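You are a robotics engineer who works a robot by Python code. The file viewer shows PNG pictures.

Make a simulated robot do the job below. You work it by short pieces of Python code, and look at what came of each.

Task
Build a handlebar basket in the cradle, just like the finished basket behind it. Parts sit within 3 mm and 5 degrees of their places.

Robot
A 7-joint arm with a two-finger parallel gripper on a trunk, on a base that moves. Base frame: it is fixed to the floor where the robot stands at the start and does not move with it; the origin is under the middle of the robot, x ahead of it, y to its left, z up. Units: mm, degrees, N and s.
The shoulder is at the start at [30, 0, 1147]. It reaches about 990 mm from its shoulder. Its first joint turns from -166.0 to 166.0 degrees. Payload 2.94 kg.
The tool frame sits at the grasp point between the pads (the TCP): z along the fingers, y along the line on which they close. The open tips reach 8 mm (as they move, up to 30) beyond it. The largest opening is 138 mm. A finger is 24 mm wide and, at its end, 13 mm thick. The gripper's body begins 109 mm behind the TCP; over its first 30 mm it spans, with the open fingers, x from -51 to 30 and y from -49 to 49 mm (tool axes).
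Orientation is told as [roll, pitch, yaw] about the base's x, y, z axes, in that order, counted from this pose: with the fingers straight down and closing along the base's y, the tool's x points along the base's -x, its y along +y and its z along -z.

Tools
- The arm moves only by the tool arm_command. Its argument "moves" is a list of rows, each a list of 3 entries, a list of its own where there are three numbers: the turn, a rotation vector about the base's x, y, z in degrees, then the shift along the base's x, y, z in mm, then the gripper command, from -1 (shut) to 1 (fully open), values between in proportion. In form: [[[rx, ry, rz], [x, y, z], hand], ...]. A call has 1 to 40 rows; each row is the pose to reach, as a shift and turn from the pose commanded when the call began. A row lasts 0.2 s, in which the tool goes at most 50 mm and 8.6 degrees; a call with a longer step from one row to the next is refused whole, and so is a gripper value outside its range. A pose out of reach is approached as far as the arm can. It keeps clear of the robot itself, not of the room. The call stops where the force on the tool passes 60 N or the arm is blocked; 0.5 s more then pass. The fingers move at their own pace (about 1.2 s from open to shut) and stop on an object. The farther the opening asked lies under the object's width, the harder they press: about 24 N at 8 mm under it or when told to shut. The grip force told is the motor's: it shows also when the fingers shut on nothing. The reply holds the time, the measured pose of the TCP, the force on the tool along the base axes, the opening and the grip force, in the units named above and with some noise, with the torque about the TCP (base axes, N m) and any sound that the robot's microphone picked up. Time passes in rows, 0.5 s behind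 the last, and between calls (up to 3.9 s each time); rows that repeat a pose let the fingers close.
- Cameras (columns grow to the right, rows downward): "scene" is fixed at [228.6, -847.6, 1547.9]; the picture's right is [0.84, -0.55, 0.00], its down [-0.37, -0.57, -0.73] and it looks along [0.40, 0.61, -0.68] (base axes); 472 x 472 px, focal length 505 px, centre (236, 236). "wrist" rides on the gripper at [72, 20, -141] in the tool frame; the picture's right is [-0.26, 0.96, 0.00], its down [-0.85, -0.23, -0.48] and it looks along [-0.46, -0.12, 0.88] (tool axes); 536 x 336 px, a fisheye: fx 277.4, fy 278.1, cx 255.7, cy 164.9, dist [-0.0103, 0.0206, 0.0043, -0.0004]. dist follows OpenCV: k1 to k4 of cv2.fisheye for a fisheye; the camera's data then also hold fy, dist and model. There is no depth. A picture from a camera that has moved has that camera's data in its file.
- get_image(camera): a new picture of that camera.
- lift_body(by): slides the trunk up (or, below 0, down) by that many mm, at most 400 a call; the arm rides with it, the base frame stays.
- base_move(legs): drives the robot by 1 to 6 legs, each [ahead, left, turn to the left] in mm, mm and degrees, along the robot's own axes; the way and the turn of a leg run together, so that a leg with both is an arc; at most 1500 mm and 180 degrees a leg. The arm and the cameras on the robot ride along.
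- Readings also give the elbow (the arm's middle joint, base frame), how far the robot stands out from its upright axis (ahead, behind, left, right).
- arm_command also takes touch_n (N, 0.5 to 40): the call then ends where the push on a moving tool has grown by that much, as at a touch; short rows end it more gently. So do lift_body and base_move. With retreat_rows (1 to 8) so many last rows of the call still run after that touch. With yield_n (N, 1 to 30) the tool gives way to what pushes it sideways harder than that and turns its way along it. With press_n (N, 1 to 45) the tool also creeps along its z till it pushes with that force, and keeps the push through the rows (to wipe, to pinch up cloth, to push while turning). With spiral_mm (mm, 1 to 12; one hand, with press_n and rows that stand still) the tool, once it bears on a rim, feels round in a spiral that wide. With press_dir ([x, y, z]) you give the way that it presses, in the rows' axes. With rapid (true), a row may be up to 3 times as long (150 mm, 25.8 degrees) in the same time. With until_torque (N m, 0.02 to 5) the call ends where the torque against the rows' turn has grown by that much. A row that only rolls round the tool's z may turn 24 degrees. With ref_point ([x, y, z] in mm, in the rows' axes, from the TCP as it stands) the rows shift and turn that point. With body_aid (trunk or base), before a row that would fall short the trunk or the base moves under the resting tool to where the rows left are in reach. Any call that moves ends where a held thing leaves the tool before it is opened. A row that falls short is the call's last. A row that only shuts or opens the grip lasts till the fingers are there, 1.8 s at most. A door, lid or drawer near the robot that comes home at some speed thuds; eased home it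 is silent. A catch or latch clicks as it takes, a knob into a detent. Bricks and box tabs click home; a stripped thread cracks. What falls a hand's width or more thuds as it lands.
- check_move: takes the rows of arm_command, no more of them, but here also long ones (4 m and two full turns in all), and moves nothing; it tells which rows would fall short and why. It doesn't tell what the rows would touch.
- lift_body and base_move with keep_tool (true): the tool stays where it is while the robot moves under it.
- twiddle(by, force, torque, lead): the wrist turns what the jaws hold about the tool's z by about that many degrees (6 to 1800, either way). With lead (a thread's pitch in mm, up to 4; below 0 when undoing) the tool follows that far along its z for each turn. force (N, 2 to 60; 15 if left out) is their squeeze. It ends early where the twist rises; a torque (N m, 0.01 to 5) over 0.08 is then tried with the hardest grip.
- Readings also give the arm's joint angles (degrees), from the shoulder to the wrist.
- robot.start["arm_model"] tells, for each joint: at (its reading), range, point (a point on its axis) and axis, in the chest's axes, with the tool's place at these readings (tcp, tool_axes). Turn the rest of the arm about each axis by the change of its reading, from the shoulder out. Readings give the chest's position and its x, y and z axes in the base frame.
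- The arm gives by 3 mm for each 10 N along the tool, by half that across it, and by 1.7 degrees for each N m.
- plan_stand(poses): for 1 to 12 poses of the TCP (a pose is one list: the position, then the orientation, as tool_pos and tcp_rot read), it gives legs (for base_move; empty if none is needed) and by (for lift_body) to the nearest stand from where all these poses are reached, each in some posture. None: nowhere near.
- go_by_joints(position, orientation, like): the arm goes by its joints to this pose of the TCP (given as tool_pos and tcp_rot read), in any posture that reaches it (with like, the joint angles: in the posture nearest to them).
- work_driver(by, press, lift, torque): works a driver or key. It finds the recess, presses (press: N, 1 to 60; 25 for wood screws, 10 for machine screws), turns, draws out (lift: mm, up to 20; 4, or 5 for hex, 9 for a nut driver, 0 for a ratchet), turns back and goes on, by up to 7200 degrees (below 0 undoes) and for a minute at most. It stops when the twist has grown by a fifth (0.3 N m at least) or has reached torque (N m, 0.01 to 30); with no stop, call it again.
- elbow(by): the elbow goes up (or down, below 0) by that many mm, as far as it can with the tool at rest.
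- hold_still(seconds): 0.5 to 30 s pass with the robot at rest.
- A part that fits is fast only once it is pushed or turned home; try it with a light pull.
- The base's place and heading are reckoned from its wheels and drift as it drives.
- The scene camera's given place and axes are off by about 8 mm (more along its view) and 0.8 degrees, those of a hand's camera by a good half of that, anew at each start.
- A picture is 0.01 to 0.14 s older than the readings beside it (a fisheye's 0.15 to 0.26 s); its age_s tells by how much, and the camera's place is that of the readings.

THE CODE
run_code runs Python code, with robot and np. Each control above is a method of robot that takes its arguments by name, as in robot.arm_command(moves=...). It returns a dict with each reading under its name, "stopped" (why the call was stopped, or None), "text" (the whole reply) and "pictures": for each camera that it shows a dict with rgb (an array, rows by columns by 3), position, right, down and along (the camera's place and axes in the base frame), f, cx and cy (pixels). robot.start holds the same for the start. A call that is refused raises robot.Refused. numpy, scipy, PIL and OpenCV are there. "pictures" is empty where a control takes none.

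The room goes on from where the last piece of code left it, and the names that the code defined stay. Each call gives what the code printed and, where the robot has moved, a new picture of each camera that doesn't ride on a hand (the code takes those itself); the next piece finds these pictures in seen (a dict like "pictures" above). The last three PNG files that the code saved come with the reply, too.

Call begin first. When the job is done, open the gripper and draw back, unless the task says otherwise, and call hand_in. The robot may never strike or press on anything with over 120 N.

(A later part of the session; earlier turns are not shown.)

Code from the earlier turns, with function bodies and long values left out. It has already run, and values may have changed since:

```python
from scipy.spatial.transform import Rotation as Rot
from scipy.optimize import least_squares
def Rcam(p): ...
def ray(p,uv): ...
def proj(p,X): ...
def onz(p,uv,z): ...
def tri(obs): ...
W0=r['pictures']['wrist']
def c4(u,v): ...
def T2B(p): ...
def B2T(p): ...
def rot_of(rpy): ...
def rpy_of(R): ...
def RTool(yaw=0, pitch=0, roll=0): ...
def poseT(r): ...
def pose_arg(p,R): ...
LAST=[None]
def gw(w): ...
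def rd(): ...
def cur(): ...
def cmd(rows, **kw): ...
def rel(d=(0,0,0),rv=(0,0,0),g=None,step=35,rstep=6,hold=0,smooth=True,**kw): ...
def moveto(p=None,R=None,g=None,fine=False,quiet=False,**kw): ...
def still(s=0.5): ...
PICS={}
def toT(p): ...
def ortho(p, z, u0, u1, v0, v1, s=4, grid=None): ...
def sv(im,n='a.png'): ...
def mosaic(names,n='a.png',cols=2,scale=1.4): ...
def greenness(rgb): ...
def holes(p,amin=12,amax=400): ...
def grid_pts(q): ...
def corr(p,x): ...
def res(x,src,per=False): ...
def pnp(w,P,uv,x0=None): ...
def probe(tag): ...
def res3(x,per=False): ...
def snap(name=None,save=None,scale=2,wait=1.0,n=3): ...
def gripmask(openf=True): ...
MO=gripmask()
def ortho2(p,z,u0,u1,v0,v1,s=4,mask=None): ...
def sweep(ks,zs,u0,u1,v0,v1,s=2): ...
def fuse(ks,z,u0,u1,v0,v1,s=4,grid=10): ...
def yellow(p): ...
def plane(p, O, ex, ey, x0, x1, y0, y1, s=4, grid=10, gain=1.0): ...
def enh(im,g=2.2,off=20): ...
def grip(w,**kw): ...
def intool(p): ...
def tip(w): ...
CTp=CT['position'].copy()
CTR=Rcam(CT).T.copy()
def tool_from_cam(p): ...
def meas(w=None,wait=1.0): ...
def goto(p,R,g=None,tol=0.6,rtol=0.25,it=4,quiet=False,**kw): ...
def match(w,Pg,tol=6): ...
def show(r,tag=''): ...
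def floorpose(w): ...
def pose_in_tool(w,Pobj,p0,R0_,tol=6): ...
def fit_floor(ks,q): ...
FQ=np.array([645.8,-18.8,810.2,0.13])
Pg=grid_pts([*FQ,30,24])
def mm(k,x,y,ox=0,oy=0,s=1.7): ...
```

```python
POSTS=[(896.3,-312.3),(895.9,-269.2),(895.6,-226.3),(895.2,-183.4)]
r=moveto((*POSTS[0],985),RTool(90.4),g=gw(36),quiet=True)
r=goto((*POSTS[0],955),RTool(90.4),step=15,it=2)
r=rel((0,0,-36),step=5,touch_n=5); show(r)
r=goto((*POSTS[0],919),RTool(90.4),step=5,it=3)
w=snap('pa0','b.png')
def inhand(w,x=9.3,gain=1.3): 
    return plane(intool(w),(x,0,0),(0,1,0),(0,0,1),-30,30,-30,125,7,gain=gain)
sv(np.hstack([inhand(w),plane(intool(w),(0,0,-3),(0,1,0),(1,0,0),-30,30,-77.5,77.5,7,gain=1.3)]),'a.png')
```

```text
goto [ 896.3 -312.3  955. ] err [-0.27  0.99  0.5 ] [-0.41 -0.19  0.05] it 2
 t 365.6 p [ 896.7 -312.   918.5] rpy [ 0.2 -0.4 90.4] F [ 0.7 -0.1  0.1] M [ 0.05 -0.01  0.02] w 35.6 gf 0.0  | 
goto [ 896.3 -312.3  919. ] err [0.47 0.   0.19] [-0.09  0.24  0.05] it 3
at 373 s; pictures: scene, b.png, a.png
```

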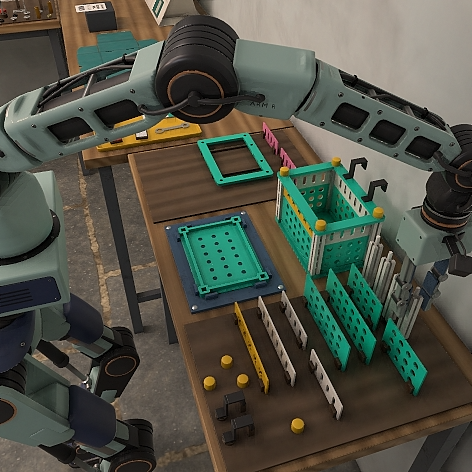

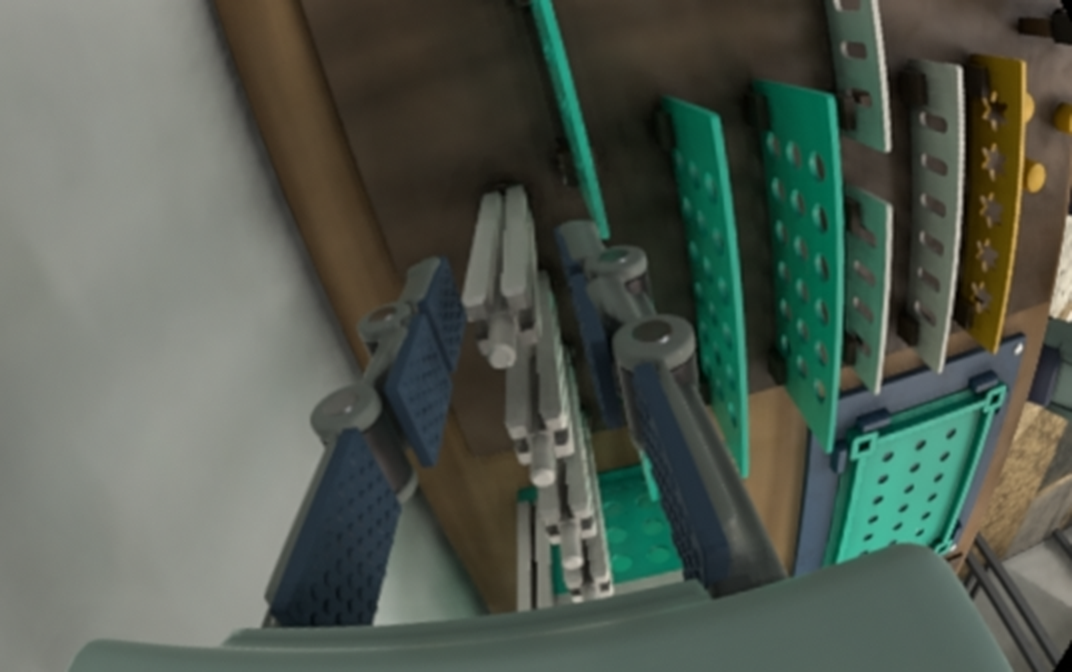

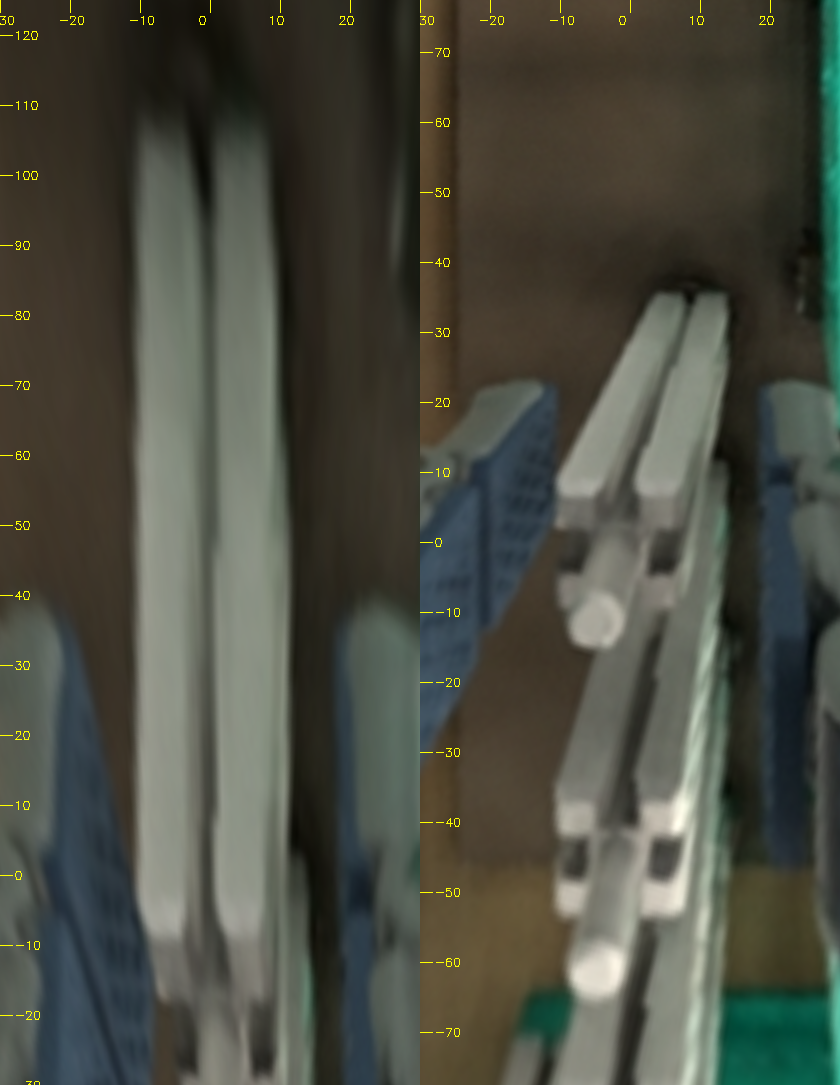

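```python
r=rel((1.1,0,0))
r=grip(8); show(r); r=still(1); show(r); w1=snap('pa1')
print(meas(w1)[0],rpy_of(meas(w1)[1]))
r=rel((0,0,20),step=3,touch_n=10); show(r); r=still(1); show(r)
w=snap('pa2','b.png')
def two(w): return np.hstack([inhand(w),plane(intool(w),(0,0,-3),(0,1,0),(1,0,0),-30,30,-77.5,77.5,7,gain=1.3)])
sv(np.hstack([two(w1),two(w)]),'a.png')
```

```text
t 374.5 p [ 897.6 -311.4  919.2] rpy [-0.1  0.  90.4] F [-1.  -0.3 -0.2] M [ 0.01 -0.01  0.01] w 18.1 gf 24.0  | meanF [-0.1 -0.2  0.3]
 t 375.5 p [ 897.6 -311.4  919.2] rpy [-0.1  0.  90.4] F [0.7 0.1 0.1] M [0.01 0.   0.02] w 18.1 gf 24.4  | meanF [-0.  0. -0.]
[ 897.09 -312.36  918.84] [-0.15 -0.03 90.34]
 t 378.7 p [ 898.8 -310.3  938.3] rpy [-0.1  0.  90.4] F [ 0.6 -0.3 -0.2] M [0.02 0.03 0.03] w 18.1 gf 24.2  | 
 t 379.7 p [ 896.5 -311.4  939.9] rpy [-0.1  0.  90.4] F [-0.4  0.7 -0.3] M [-0.03  0.01  0.  ] w 18.1 gf 24.1  | meanF [-0.  -0.3 -0.3]
at 381 s; pictures: scene, b.png, a.png
```

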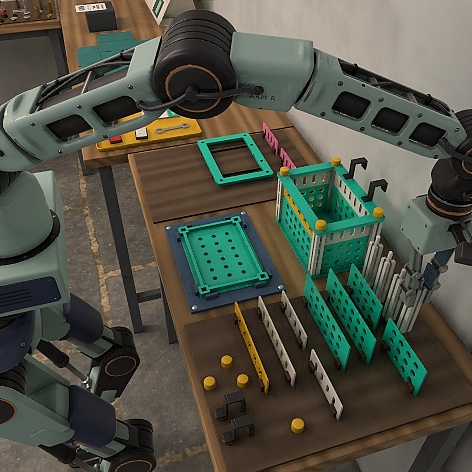

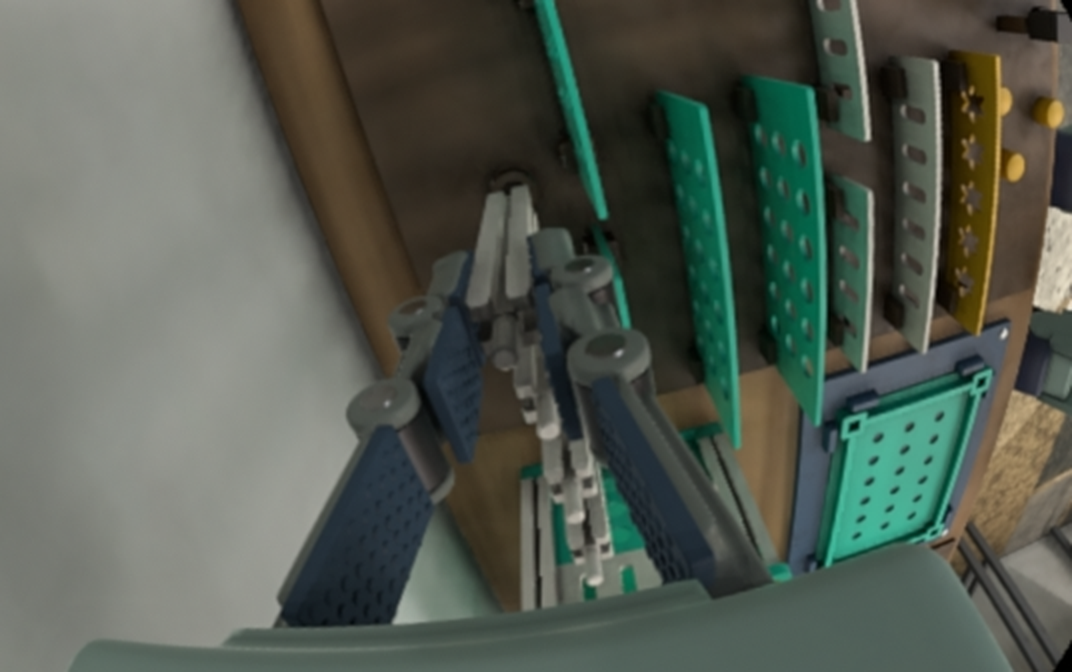

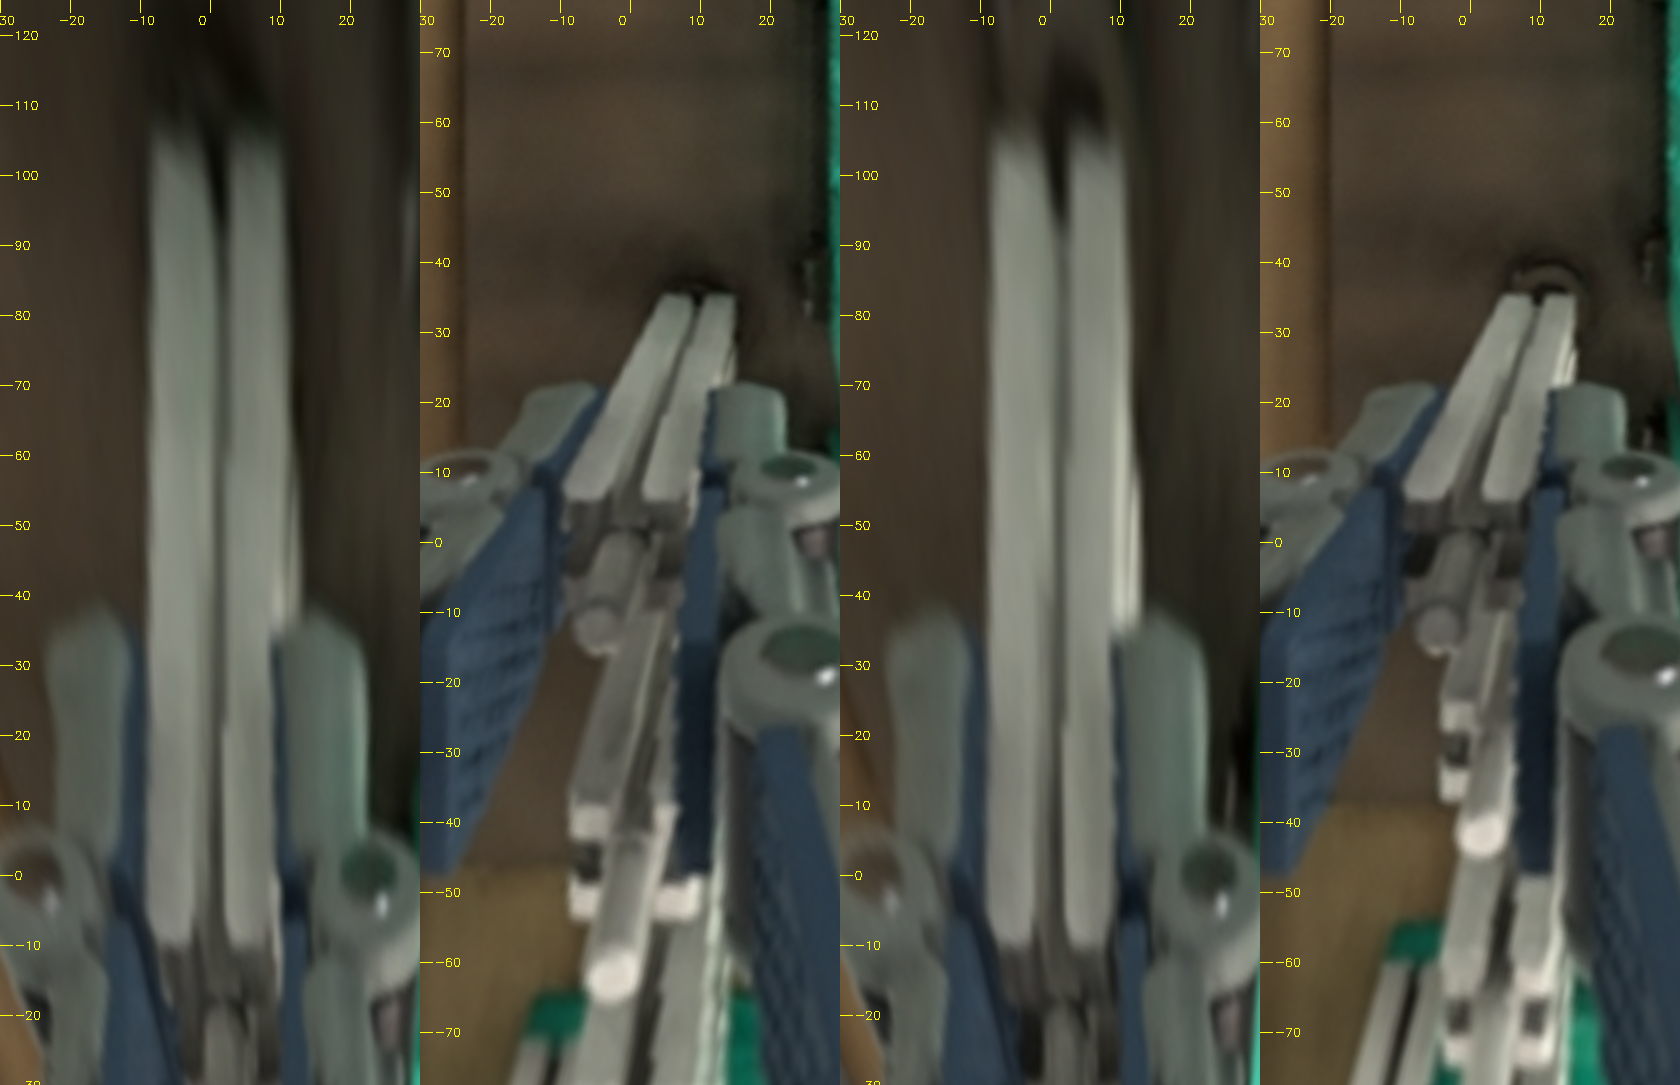

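```python
def loc(w,P=None,verbose=False,tol=6):
    P=Pg if P is None else P
    o=match(w,P,tol)
    if len(o)<3: print('few holes',len(o)); return meas(w)
    pm,Rm=meas(w)
    def cam(x):
        R=Rot.from_rotvec(x[3:],degrees=True).as_matrix()@Rm; q=dict(w); q['position']=pm+x[:3]+R@CTp
        q['right'],q['down'],q['along']=(R@CTR).T; return q
    f=lambda x:np.r_[((proj(cam(x),P[o[:,0].astype(int)])-o[:,1:])/0.1).ravel(),x[:2]/2.0,x[2]/0.7,x[3:5]/0.1,x[5]/0.4]
    s=least_squares(f,np.zeros(6),loss='soft_l1'); x=s.x
    if verbose: print('loc n',len(o),'dx',x,'rms',np.sqrt(np.mean(s.fun[:-6]**2))*0.1)
    w['loc']=cam(x)
    return pm+x[:3],Rot.from_rotvec(x[3:],degrees=True).as_matrix()@Rm
def servo(pt,target,R,tol=0.4,ztol=1.0,rtol=0.35,it=8,locf=None,verbose=True):
    pt=np.array(pt,float); target=np.array(target,float); locf=locf or loc
    for i in range(it+1):
        w=snap(n=1); p,Rc=locf(w); e=target-(p+Rc@pt); er=Rot.from_matrix(R@Rc.T).as_rotvec(degrees=True)
        ok=np.abs(e[:2]).max()<tol and abs(e[2])<ztol and np.abs(er).max()<rtol
        if verbose and (ok or i in (0,it)): print(' servo',i,'e',e,'er',er)
        if ok or i==it: break
        k=1.0 if np.abs(e).max()>2.5 else 0.6
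        er=np.where(np.abs(er)>rtol*0.6,er,0)*0.6
        d=e*k-np.cross(np.radians(er),Rc@pt)
        r=rel(d,er,step=8)
        if r['stopped']: show(r); break
    return w
def FP(a,b,z): 
    c,s=np.cos(np.radians(FQ[3])),np.sin(np.radians(FQ[3])); return np.array([FQ[0]+c*a-s*b,FQ[1]+s*a+c*b,z])
r=moveto((896.3,-312.3,1025),RTool(90.4),step=20,quiet=True)
r=moveto((700,-280,1025),RTool(90.4),step=30,quiet=True)
r=moveto(FP(60,90,1000),RTool(90.13),step=30,quiet=True)
r=moveto(FP(60,90,955),RTool(90.13),step=15)
PT=np.array([-0.6,0.6,115])
w=servo(PT,FP(60,90,835),RTool(90.13)); print(loc(w,verbose=True)[0])
w=snap('pa3','b.png'); sv(two(w),'a.png')
```

```text
t 389.7 p [705.   70.  954.6] rpy [ 0.   0.4 89.9] F [-0.1 -0.1 -0.5] M [-0.01  0.03  0.02] w 18.1 gf 23.8  | 
 servo 0 e [ 0.99  0.49 -4.12] er [0.33 0.08 0.22]
 servo 1 e [-0.31 -0.15  0.16] er [0.33 0.04 0.27]
loc n 8 dx [ 0.07  0.37  0.08 -0.   -0.01 -0.06] rms 0.04835457302779733
[706.42  71.54 949.85]
at 393 s; pictures: scene, b.png, a.png
```

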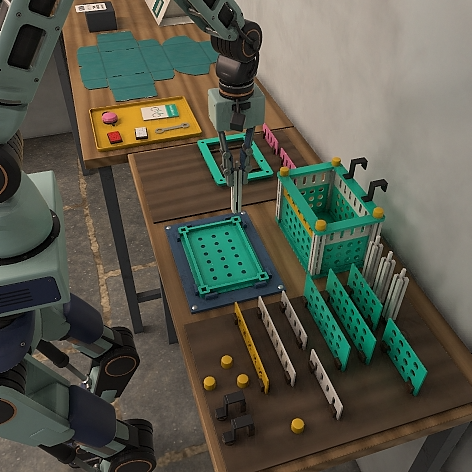

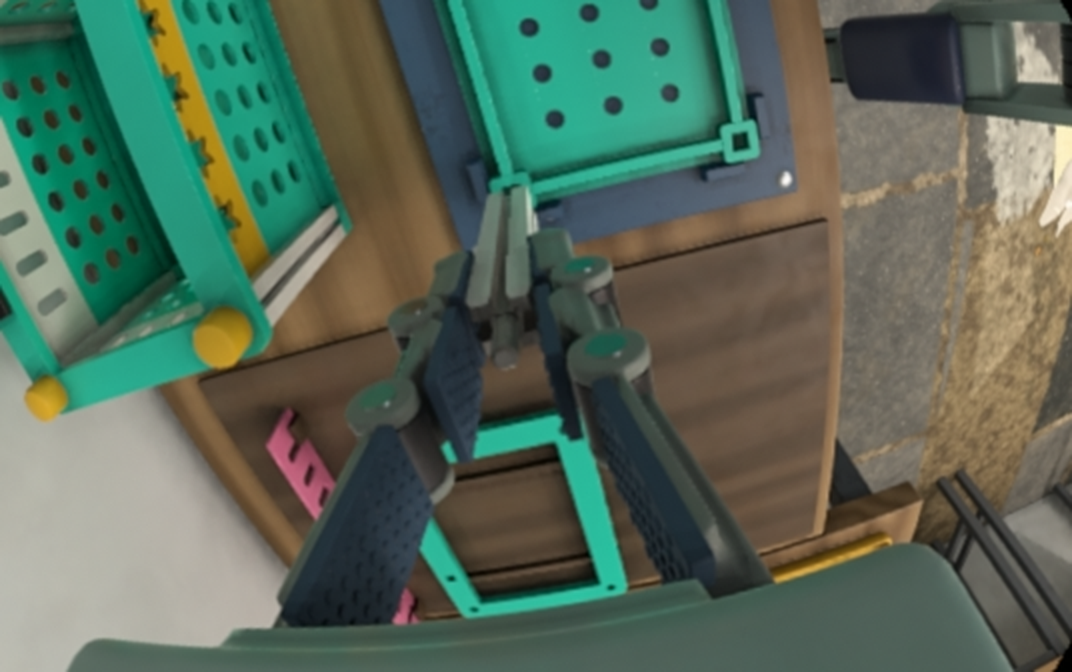

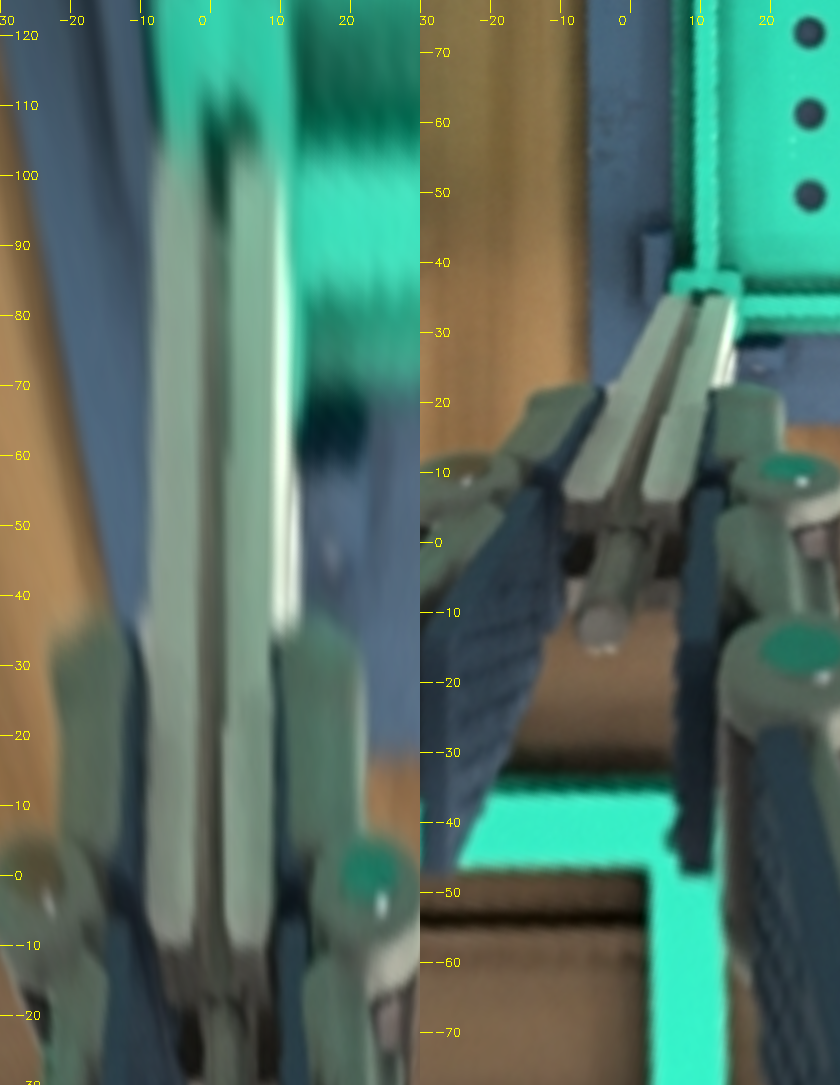

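```python
w=servo(PT,FP(60,90,823),RTool(90.13))
r=rel((0,0,-18),step=1.0,smooth=False,touch_n=4); show(r); r=still(1); show(r)
w=snap('pa4','b.png'); p,R=loc(w,verbose=True); print(p,p+R@PT-FP(60,90,0)); sv(two(w),'a.png')
```

```text
servo 0 e [ -0.3   -0.15 -11.82] er [0.33 0.04 0.27]
 servo 8 e [-0.36 -0.11  0.37] er [ 0.16 -0.09  0.09]
 t 410.2 p [707.1  70.7 922.1] rpy [-0.1  0.  90.1] F [-0.3  0.8 -0.5] M [ 0.06 -0.09  0.  ] w 18.1 gf 24.3 | STOP: stopped in row 18: the force on the tool changed by as much as was asked; the commanded pose now lies on the r | heard: snap
 t 411.2 p [706.8  70.6 922.2] rpy [-0.1  0.  90.1] F [-1.3  2.2 -0.1] M [ 0.08 -0.09  0.01] w 18.1 gf 23.9  | meanF [-0.   2.  -0.1]
loc n 7 dx [-0.95  1.17  0.24  0.   -0.01  0.  ] rms 0.044675473105954704
[705.87  71.16 922.95] [ -0.08   0.39 807.95]
at 412 s; pictures: scene, b.png, a.png
```

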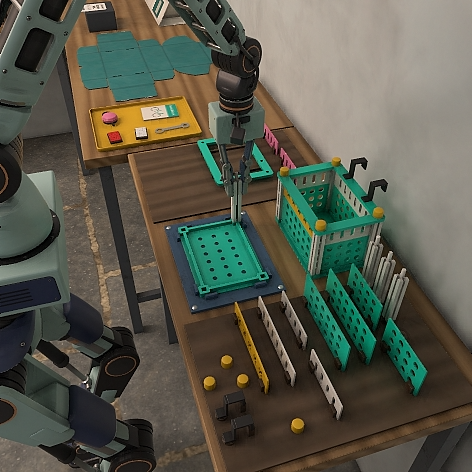

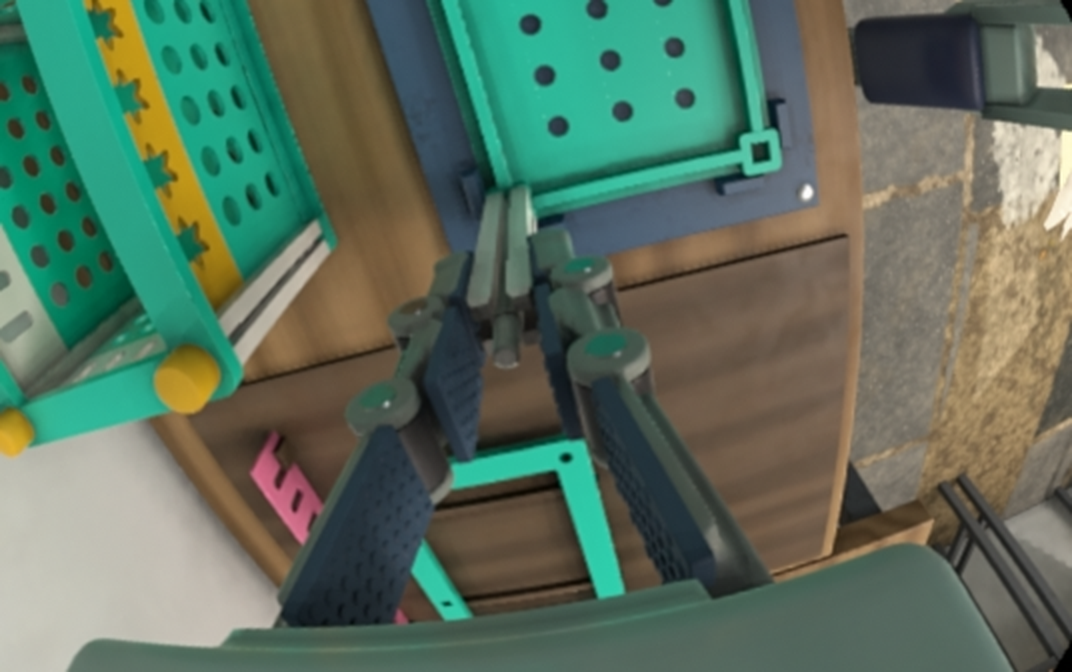

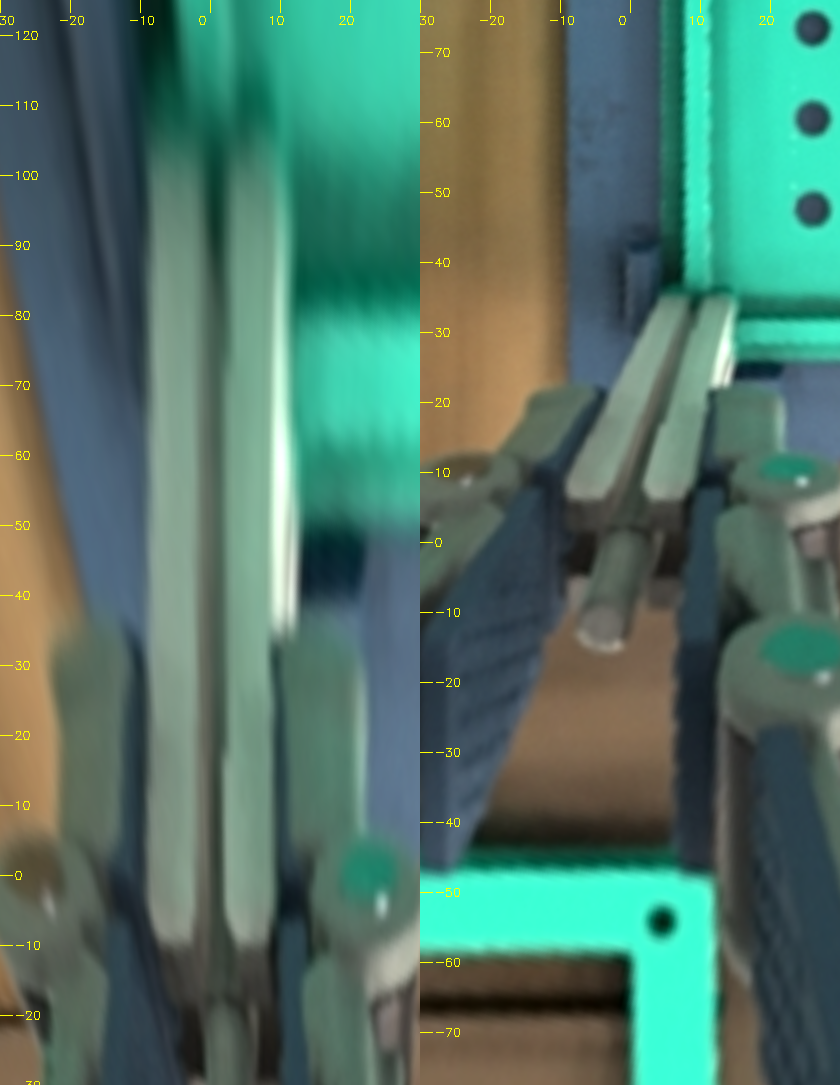

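```python
r=rel((0,0,-6),step=1.0,smooth=False,touch_n=10); show(r); r=still(1); show(r)
w=snap(); p,R=loc(w); print(p)
r=grip(36); show(r)
r=rel((0,0,70),step=12); show(r)
w=snap('pa5','b.png')
```

```text
t 413.8 p [706.9  70.8 922.1] rpy [-0.1  0.1 90. ] F [0.2 0.7 0.1] M [ 0.08 -0.1  -0.04] w 18.1 gf 23.6 | STOP: stopped in row 5: the force on the tool changed by as much as was asked; the commanded pose now lies on the ro | 
 t 414.8 p [706.9  70.8 922.1] rpy [-0.1  0.1 90. ] F [ 0.3 -0.1 -0.3] M [ 0.03 -0.13 -0.01] w 18.1 gf 24.0  | meanF [-0.   0.1  0.1]
[705.67  71.12 923.21]
 t 416.5 p [706.9  70.8 922.1] rpy [-0.1  0.1 90. ] F [-0.   0.8 -0.1] M [0.   0.   0.01] w 36.4 gf 0.1  | meanF [-0.1  0.1 -0.2]
 t 418.5 p [706.3  71.3 992.7] rpy [-0.1  0.1 90.1] F [0.2 0.2 0.2] M [-0.01  0.02  0.  ] w 36.4 gf 0.1  |
at 419 s; pictures: scene, b.png
```

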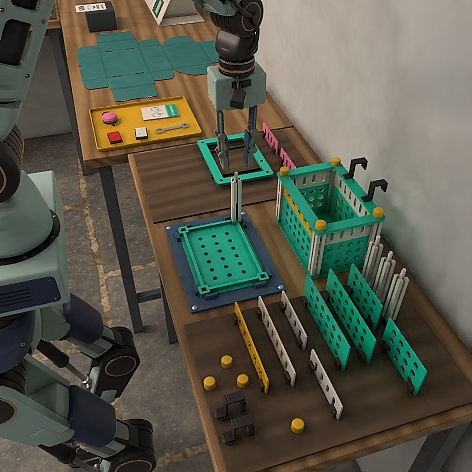

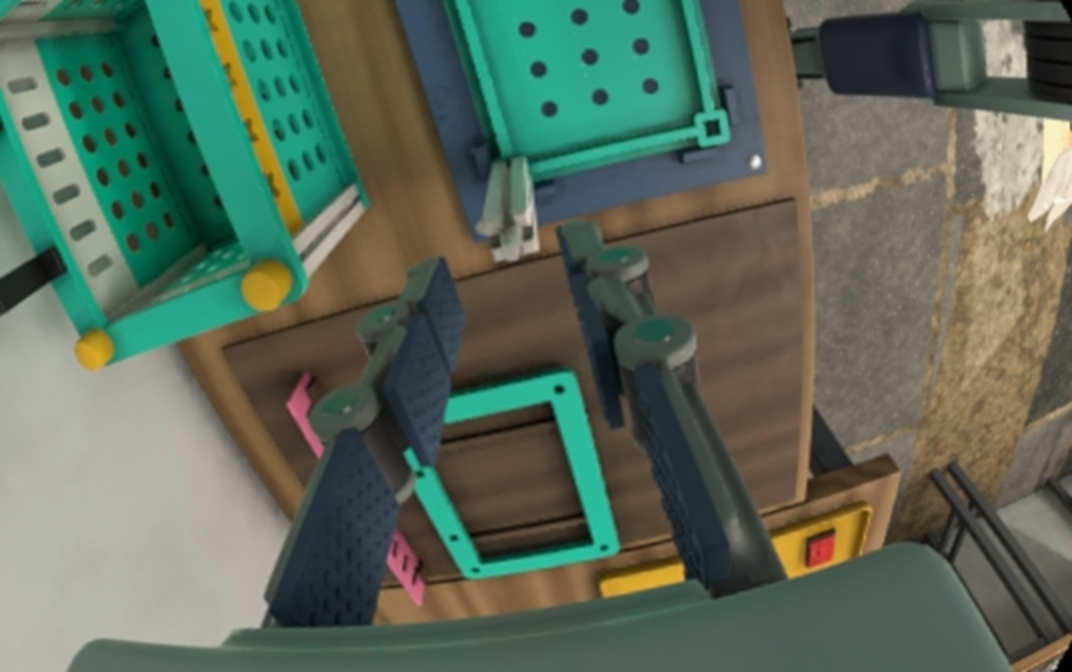

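```python
def approach_post(i):
    p0,_=cur()
    r=moveto((p0[0],p0[1],1010),RTool(90.4),g=gw(36),quiet=True)
    r=moveto((720,-200,1010),RTool(90.4),quiet=True)
    P=np.array(POSTS[i])+[0.6,0]
    r=moveto((*P,1000),RTool(90.4),quiet=True)
    r=goto((*P,975),RTool(90.4),step=15,it=1)
    r=rel((0,0,-56),step=5,touch_n=5); show(r)
    if r['stopped']: return
    r=goto((*P,919),RTool(90.4),step=5,it=4,tol=0.5)
    w=snap('pa0','b.png'); sv(two(w),'a.png')
approach_post(1)
```

```text
goto [ 896.5 -269.2  975. ] err [ 0.16 -0.22 -0.03] [-0.13 -0.19 -0.22] it 1
 t 432.1 p [ 897.1 -269.3  916.8] rpy [ 0.2 -0.1 90.6] F [0.1 0.3 0.8] M [-0.02  0.   -0.02] w 36.4 gf 0.0  | 
goto [ 896.5 -269.2  919. ] err [ 0.84  0.87 -0.55] [ 0.19 -0.09  0.  ] it 4
at 441 s; pictures: scene, b.png, a.png
```

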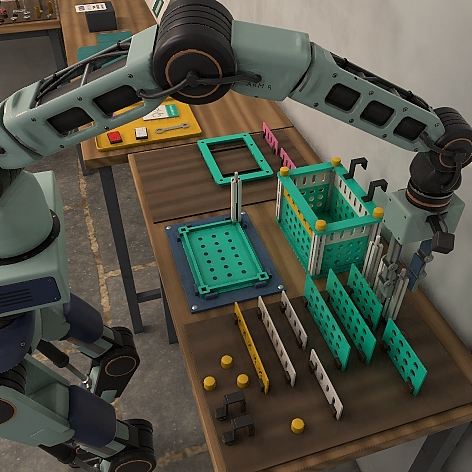

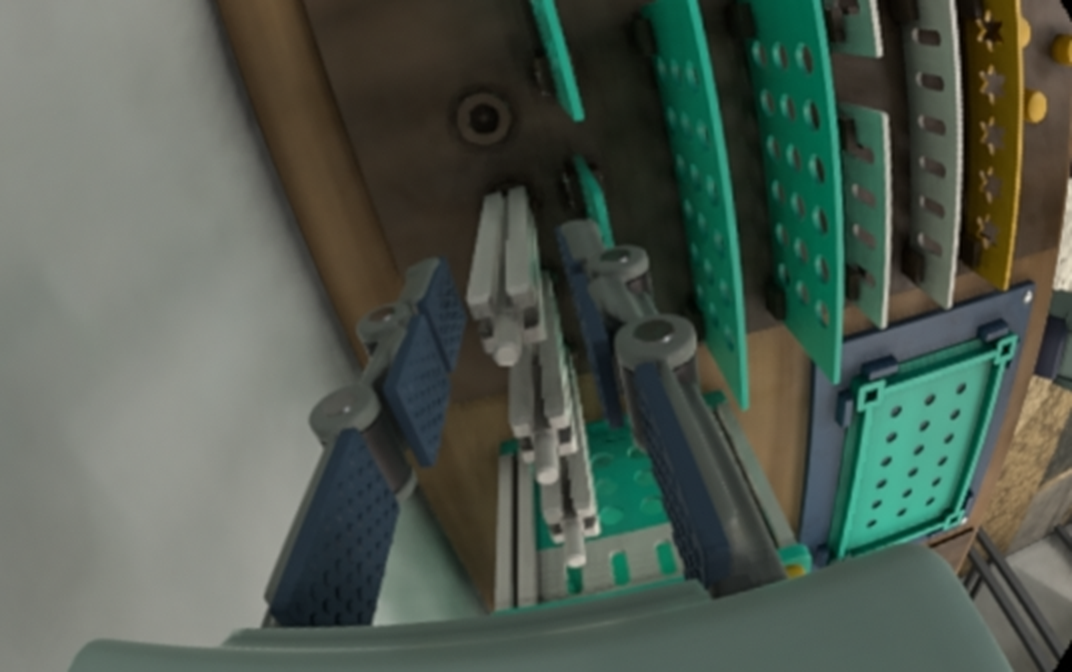

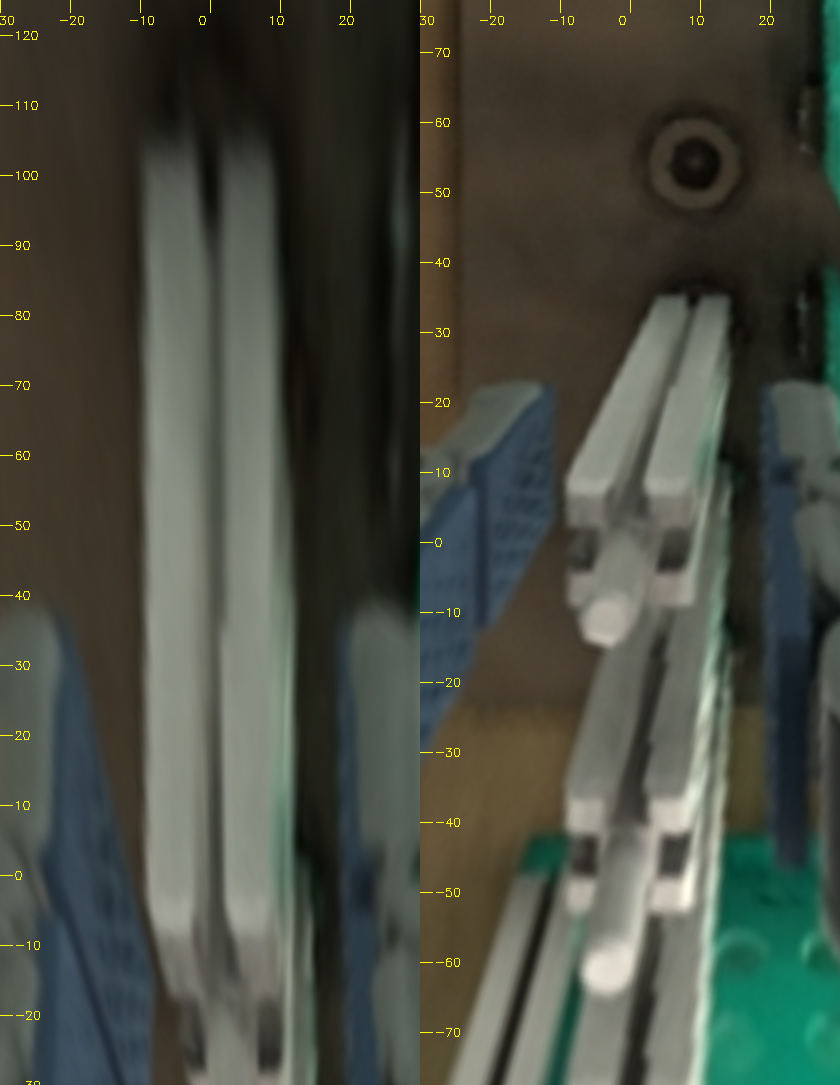

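```python
def take_post(a,b):
    r=grip(8); r=still(1); show(r); w1=snap('pa1'); pm,Rm=meas(w1); print('grasp',pm,rpy_of(Rm))
    r=rel((0,0,20),step=3,touch_n=10); show(r)
    if r['stopped']: return
    r=moveto((pm[0],pm[1],1030),RTool(90.4),step=20,quiet=True)
    r=moveto((750,pm[1]-10,1030),RTool(90.4),step=30,quiet=True)
    if b>0:
        r=moveto(FP(a,-190,1030),RTool(90.13),step=30,quiet=True)
    r=moveto(FP(a,b,1030),RTool(90.13),step=30,quiet=True)
    r=moveto(FP(a,b,950),RTool(90.13),step=15)
    w=servo(PT,FP(a,b,835),RTool(90.13),it=3); print(loc(w,verbose=True)[0])
    w=snap('pa3','b.png'); sv(np.hstack([two(w1),two(w)]),'a.png')
take_post(60,-90)
```

```text
t 442.6 p [ 895.7 -270.   920.1] rpy [ 0.1  0.2 90.4] F [ 0.3  0.6 -0.2] M [ 0.01 -0.04  0.02] w 18.2 gf 20.5  | meanF [ 0.3  0.2 -0.1]
grasp [ 895.66 -270.12  919.49] [ 0.1   0.19 90.4 ]
 t 445.9 p [ 896.  -268.5  939.2] rpy [ 0.1  0.2 90.4] F [-0.3 -0.3 -0.4] M [0.01 0.   0.01] w 18.2 gf 20.9  | 
 t 453.5 p [ 708.4 -109.7  949. ] rpy [-0.  -0.2 90.3] F [ 0.  -0.4 -0.3] M [ 0.03  0.02 -0.04] w 18.2 gf 20.8  | 
 servo 0 e [-0.35  0.56  0.41] er [-0.25  0.02 -0.29]
 servo 3 e [0.35 0.5  0.85] er [ 0.21 -0.17  0.2 ]
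loc n 13 dx [-0.57  0.83 -0.47 -0.03 -0.06  0.04] rms 0.044718042711283094
[ 706.59 -109.35  949.15]
at 460 s; pictures: scene, b.png, a.png
```

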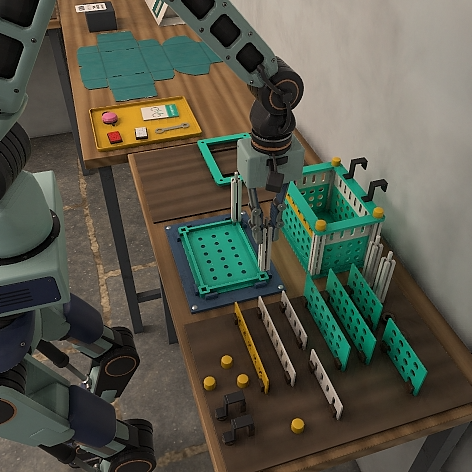

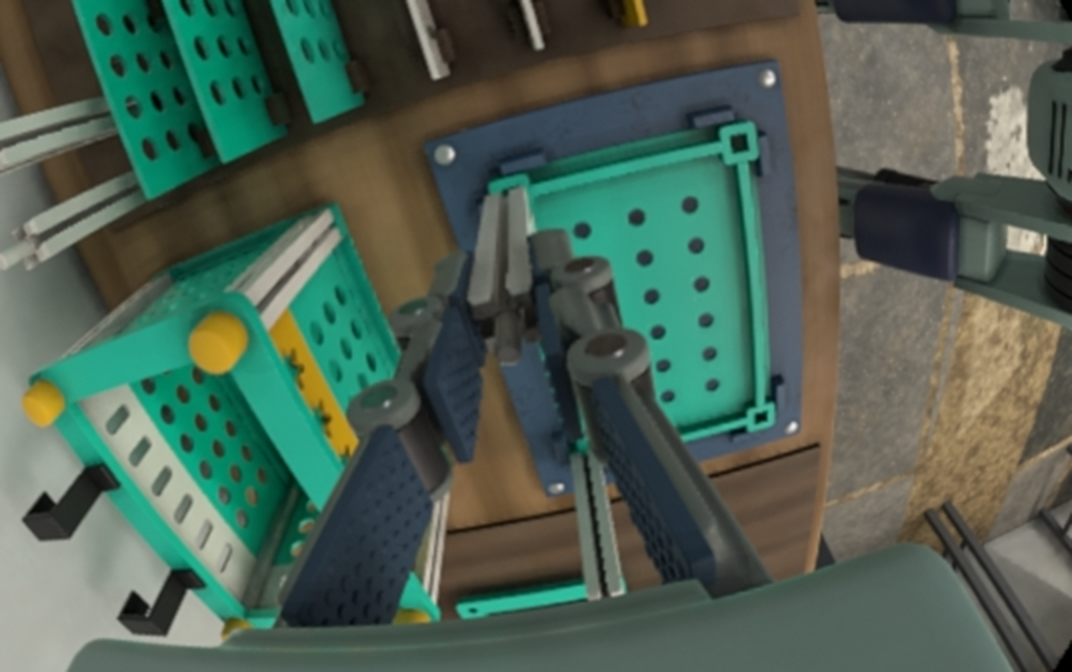

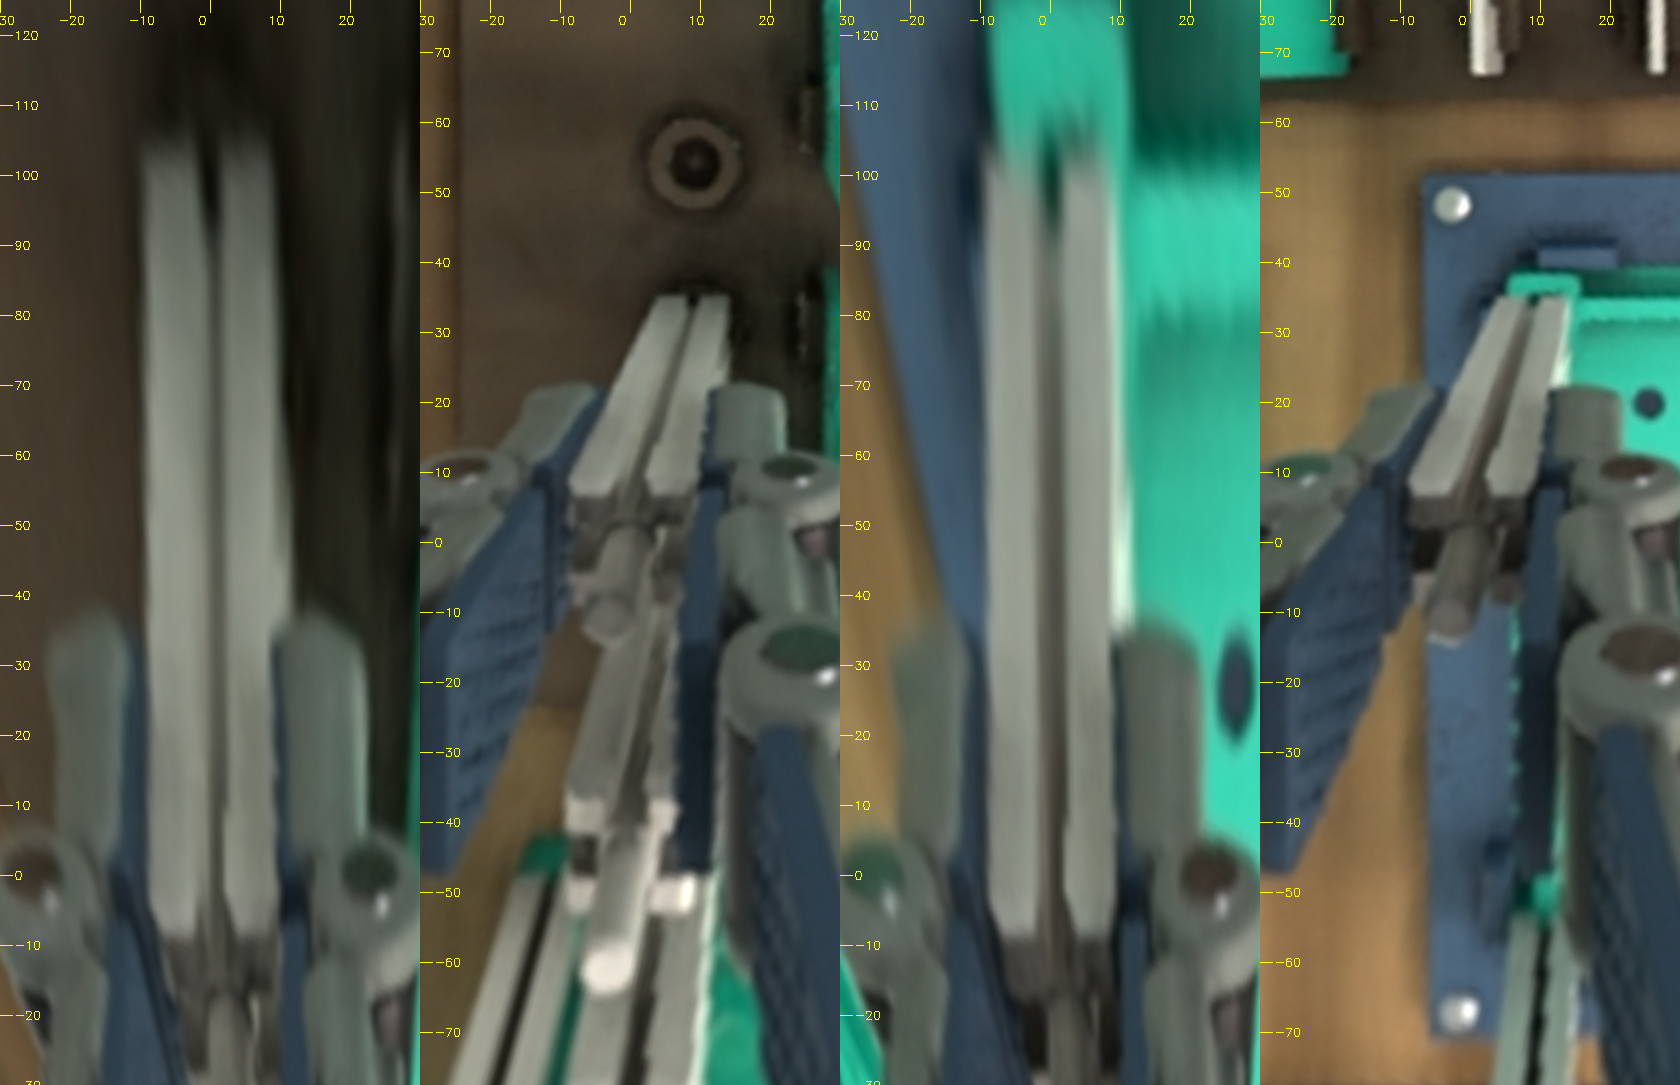

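```python
def insert_post(a,b,PT):
    w=servo(PT,FP(a,b,822),RTool(90.13),it=6,tol=0.45)
    r=rel((0,0,-20),step=1.0,smooth=False,touch_n=5); show(r); snapd='snap' in r['text']
    w=snap('pa4','b.png'); p,R=loc(w,verbose=True); print(p,p+R@PT-FP(a,b,0))
    return snapd,p
def release_post():
    r=rel((0,0,-6),step=1.0,smooth=False,touch_n=10); show(r)
    w=snap(); p,R=loc(w); print(p)
    r=grip(36); r=rel((0,0,75),step=12); show(r)
    w=snap('pa5','b.png')
ok,p=insert_post(60,-90,np.array([-0.5,-0.1,115]))
if ok: release_post()
```

```text
servo 0 e [ -0.36   0.6  -12.14] er [ 0.2  -0.18  0.2 ]
 servo 2 e [-0.1   0.24  0.02] er [ 0.24 -0.1   0.14]
 t 468.2 p [ 706.9 -107.6  924.9] rpy [ 0.1  0.1 89.9] F [0.6 0.1 0.8] M [-0.04 -0.02  0.  ] w 18.2 gf 20.6 | STOP: stopped in row 17: the force on the tool changed by as much as was asked; the commanded pose now lies on the r | heard: snap
loc n 11 dx [-0.32 -0.34 -0.39 -0.05 -0.07  0.03] rms 0.046608253446730384
[ 706.02 -108.69  924.63] [ -0.03   0.18 809.63]
 t 470.8 p [ 708.1 -108.7  924.5] rpy [ 0.2  0.  89.9] F [-2.3  1.2 -0.3] M [0.02 0.03 0.02] w 18.2 gf 20.8 | STOP: stopped in row 5: the force on the tool changed by as much as was asked; the commanded pose now lies on the ro | 
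[ 705.92 -109.16  924.02]
 t 474.6 p [ 708.5 -108.5  999.3] rpy [-0.1 -0.4 89.9] F [ 0.9 -0.6 -0.3] M [ 0.02 -0.    0.  ] w 36.4 gf 0.0  |
at 476 s; pictures: scene, b.png
```

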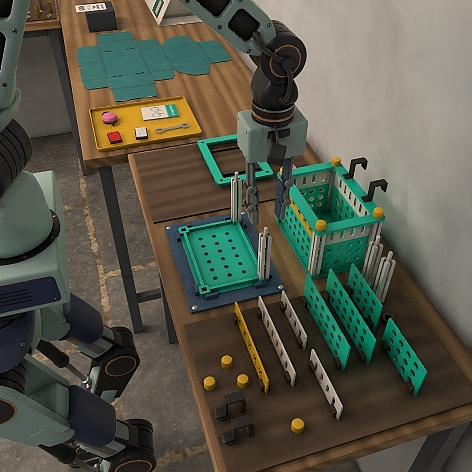

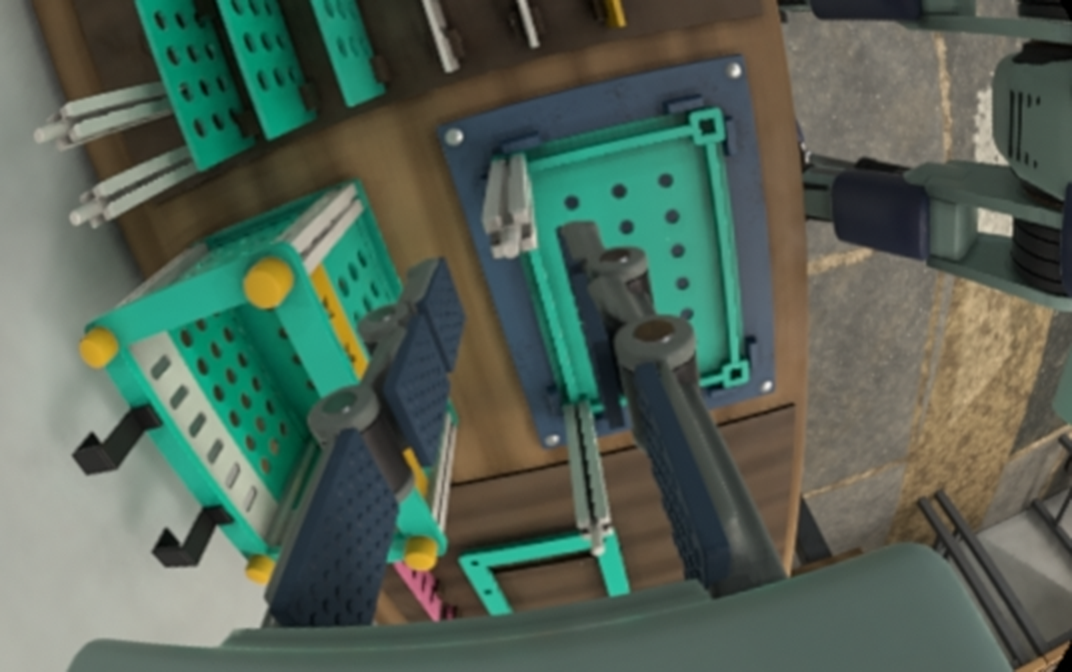

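```python
approach_post(2)
```

```text
goto [ 896.2 -226.3  975. ] err [-0.13 -0.49 -1.52] [ 0.23 -0.11 -0.06] it 1
 t 486.6 p [ 897.  -226.7  920.4] rpy [ 0.1  0.2 90.5] F [-0.5 -0.2  0.5] M [-0.02  0.   -0.05] w 36.4 gf 0.0  | 
goto [ 896.2 -226.3  919. ] err [ 0.22  0.28 -0.04] [ 0.18 -0.02 -0.12] it 4
at 495 s; pictures: scene, b.png, a.png
```

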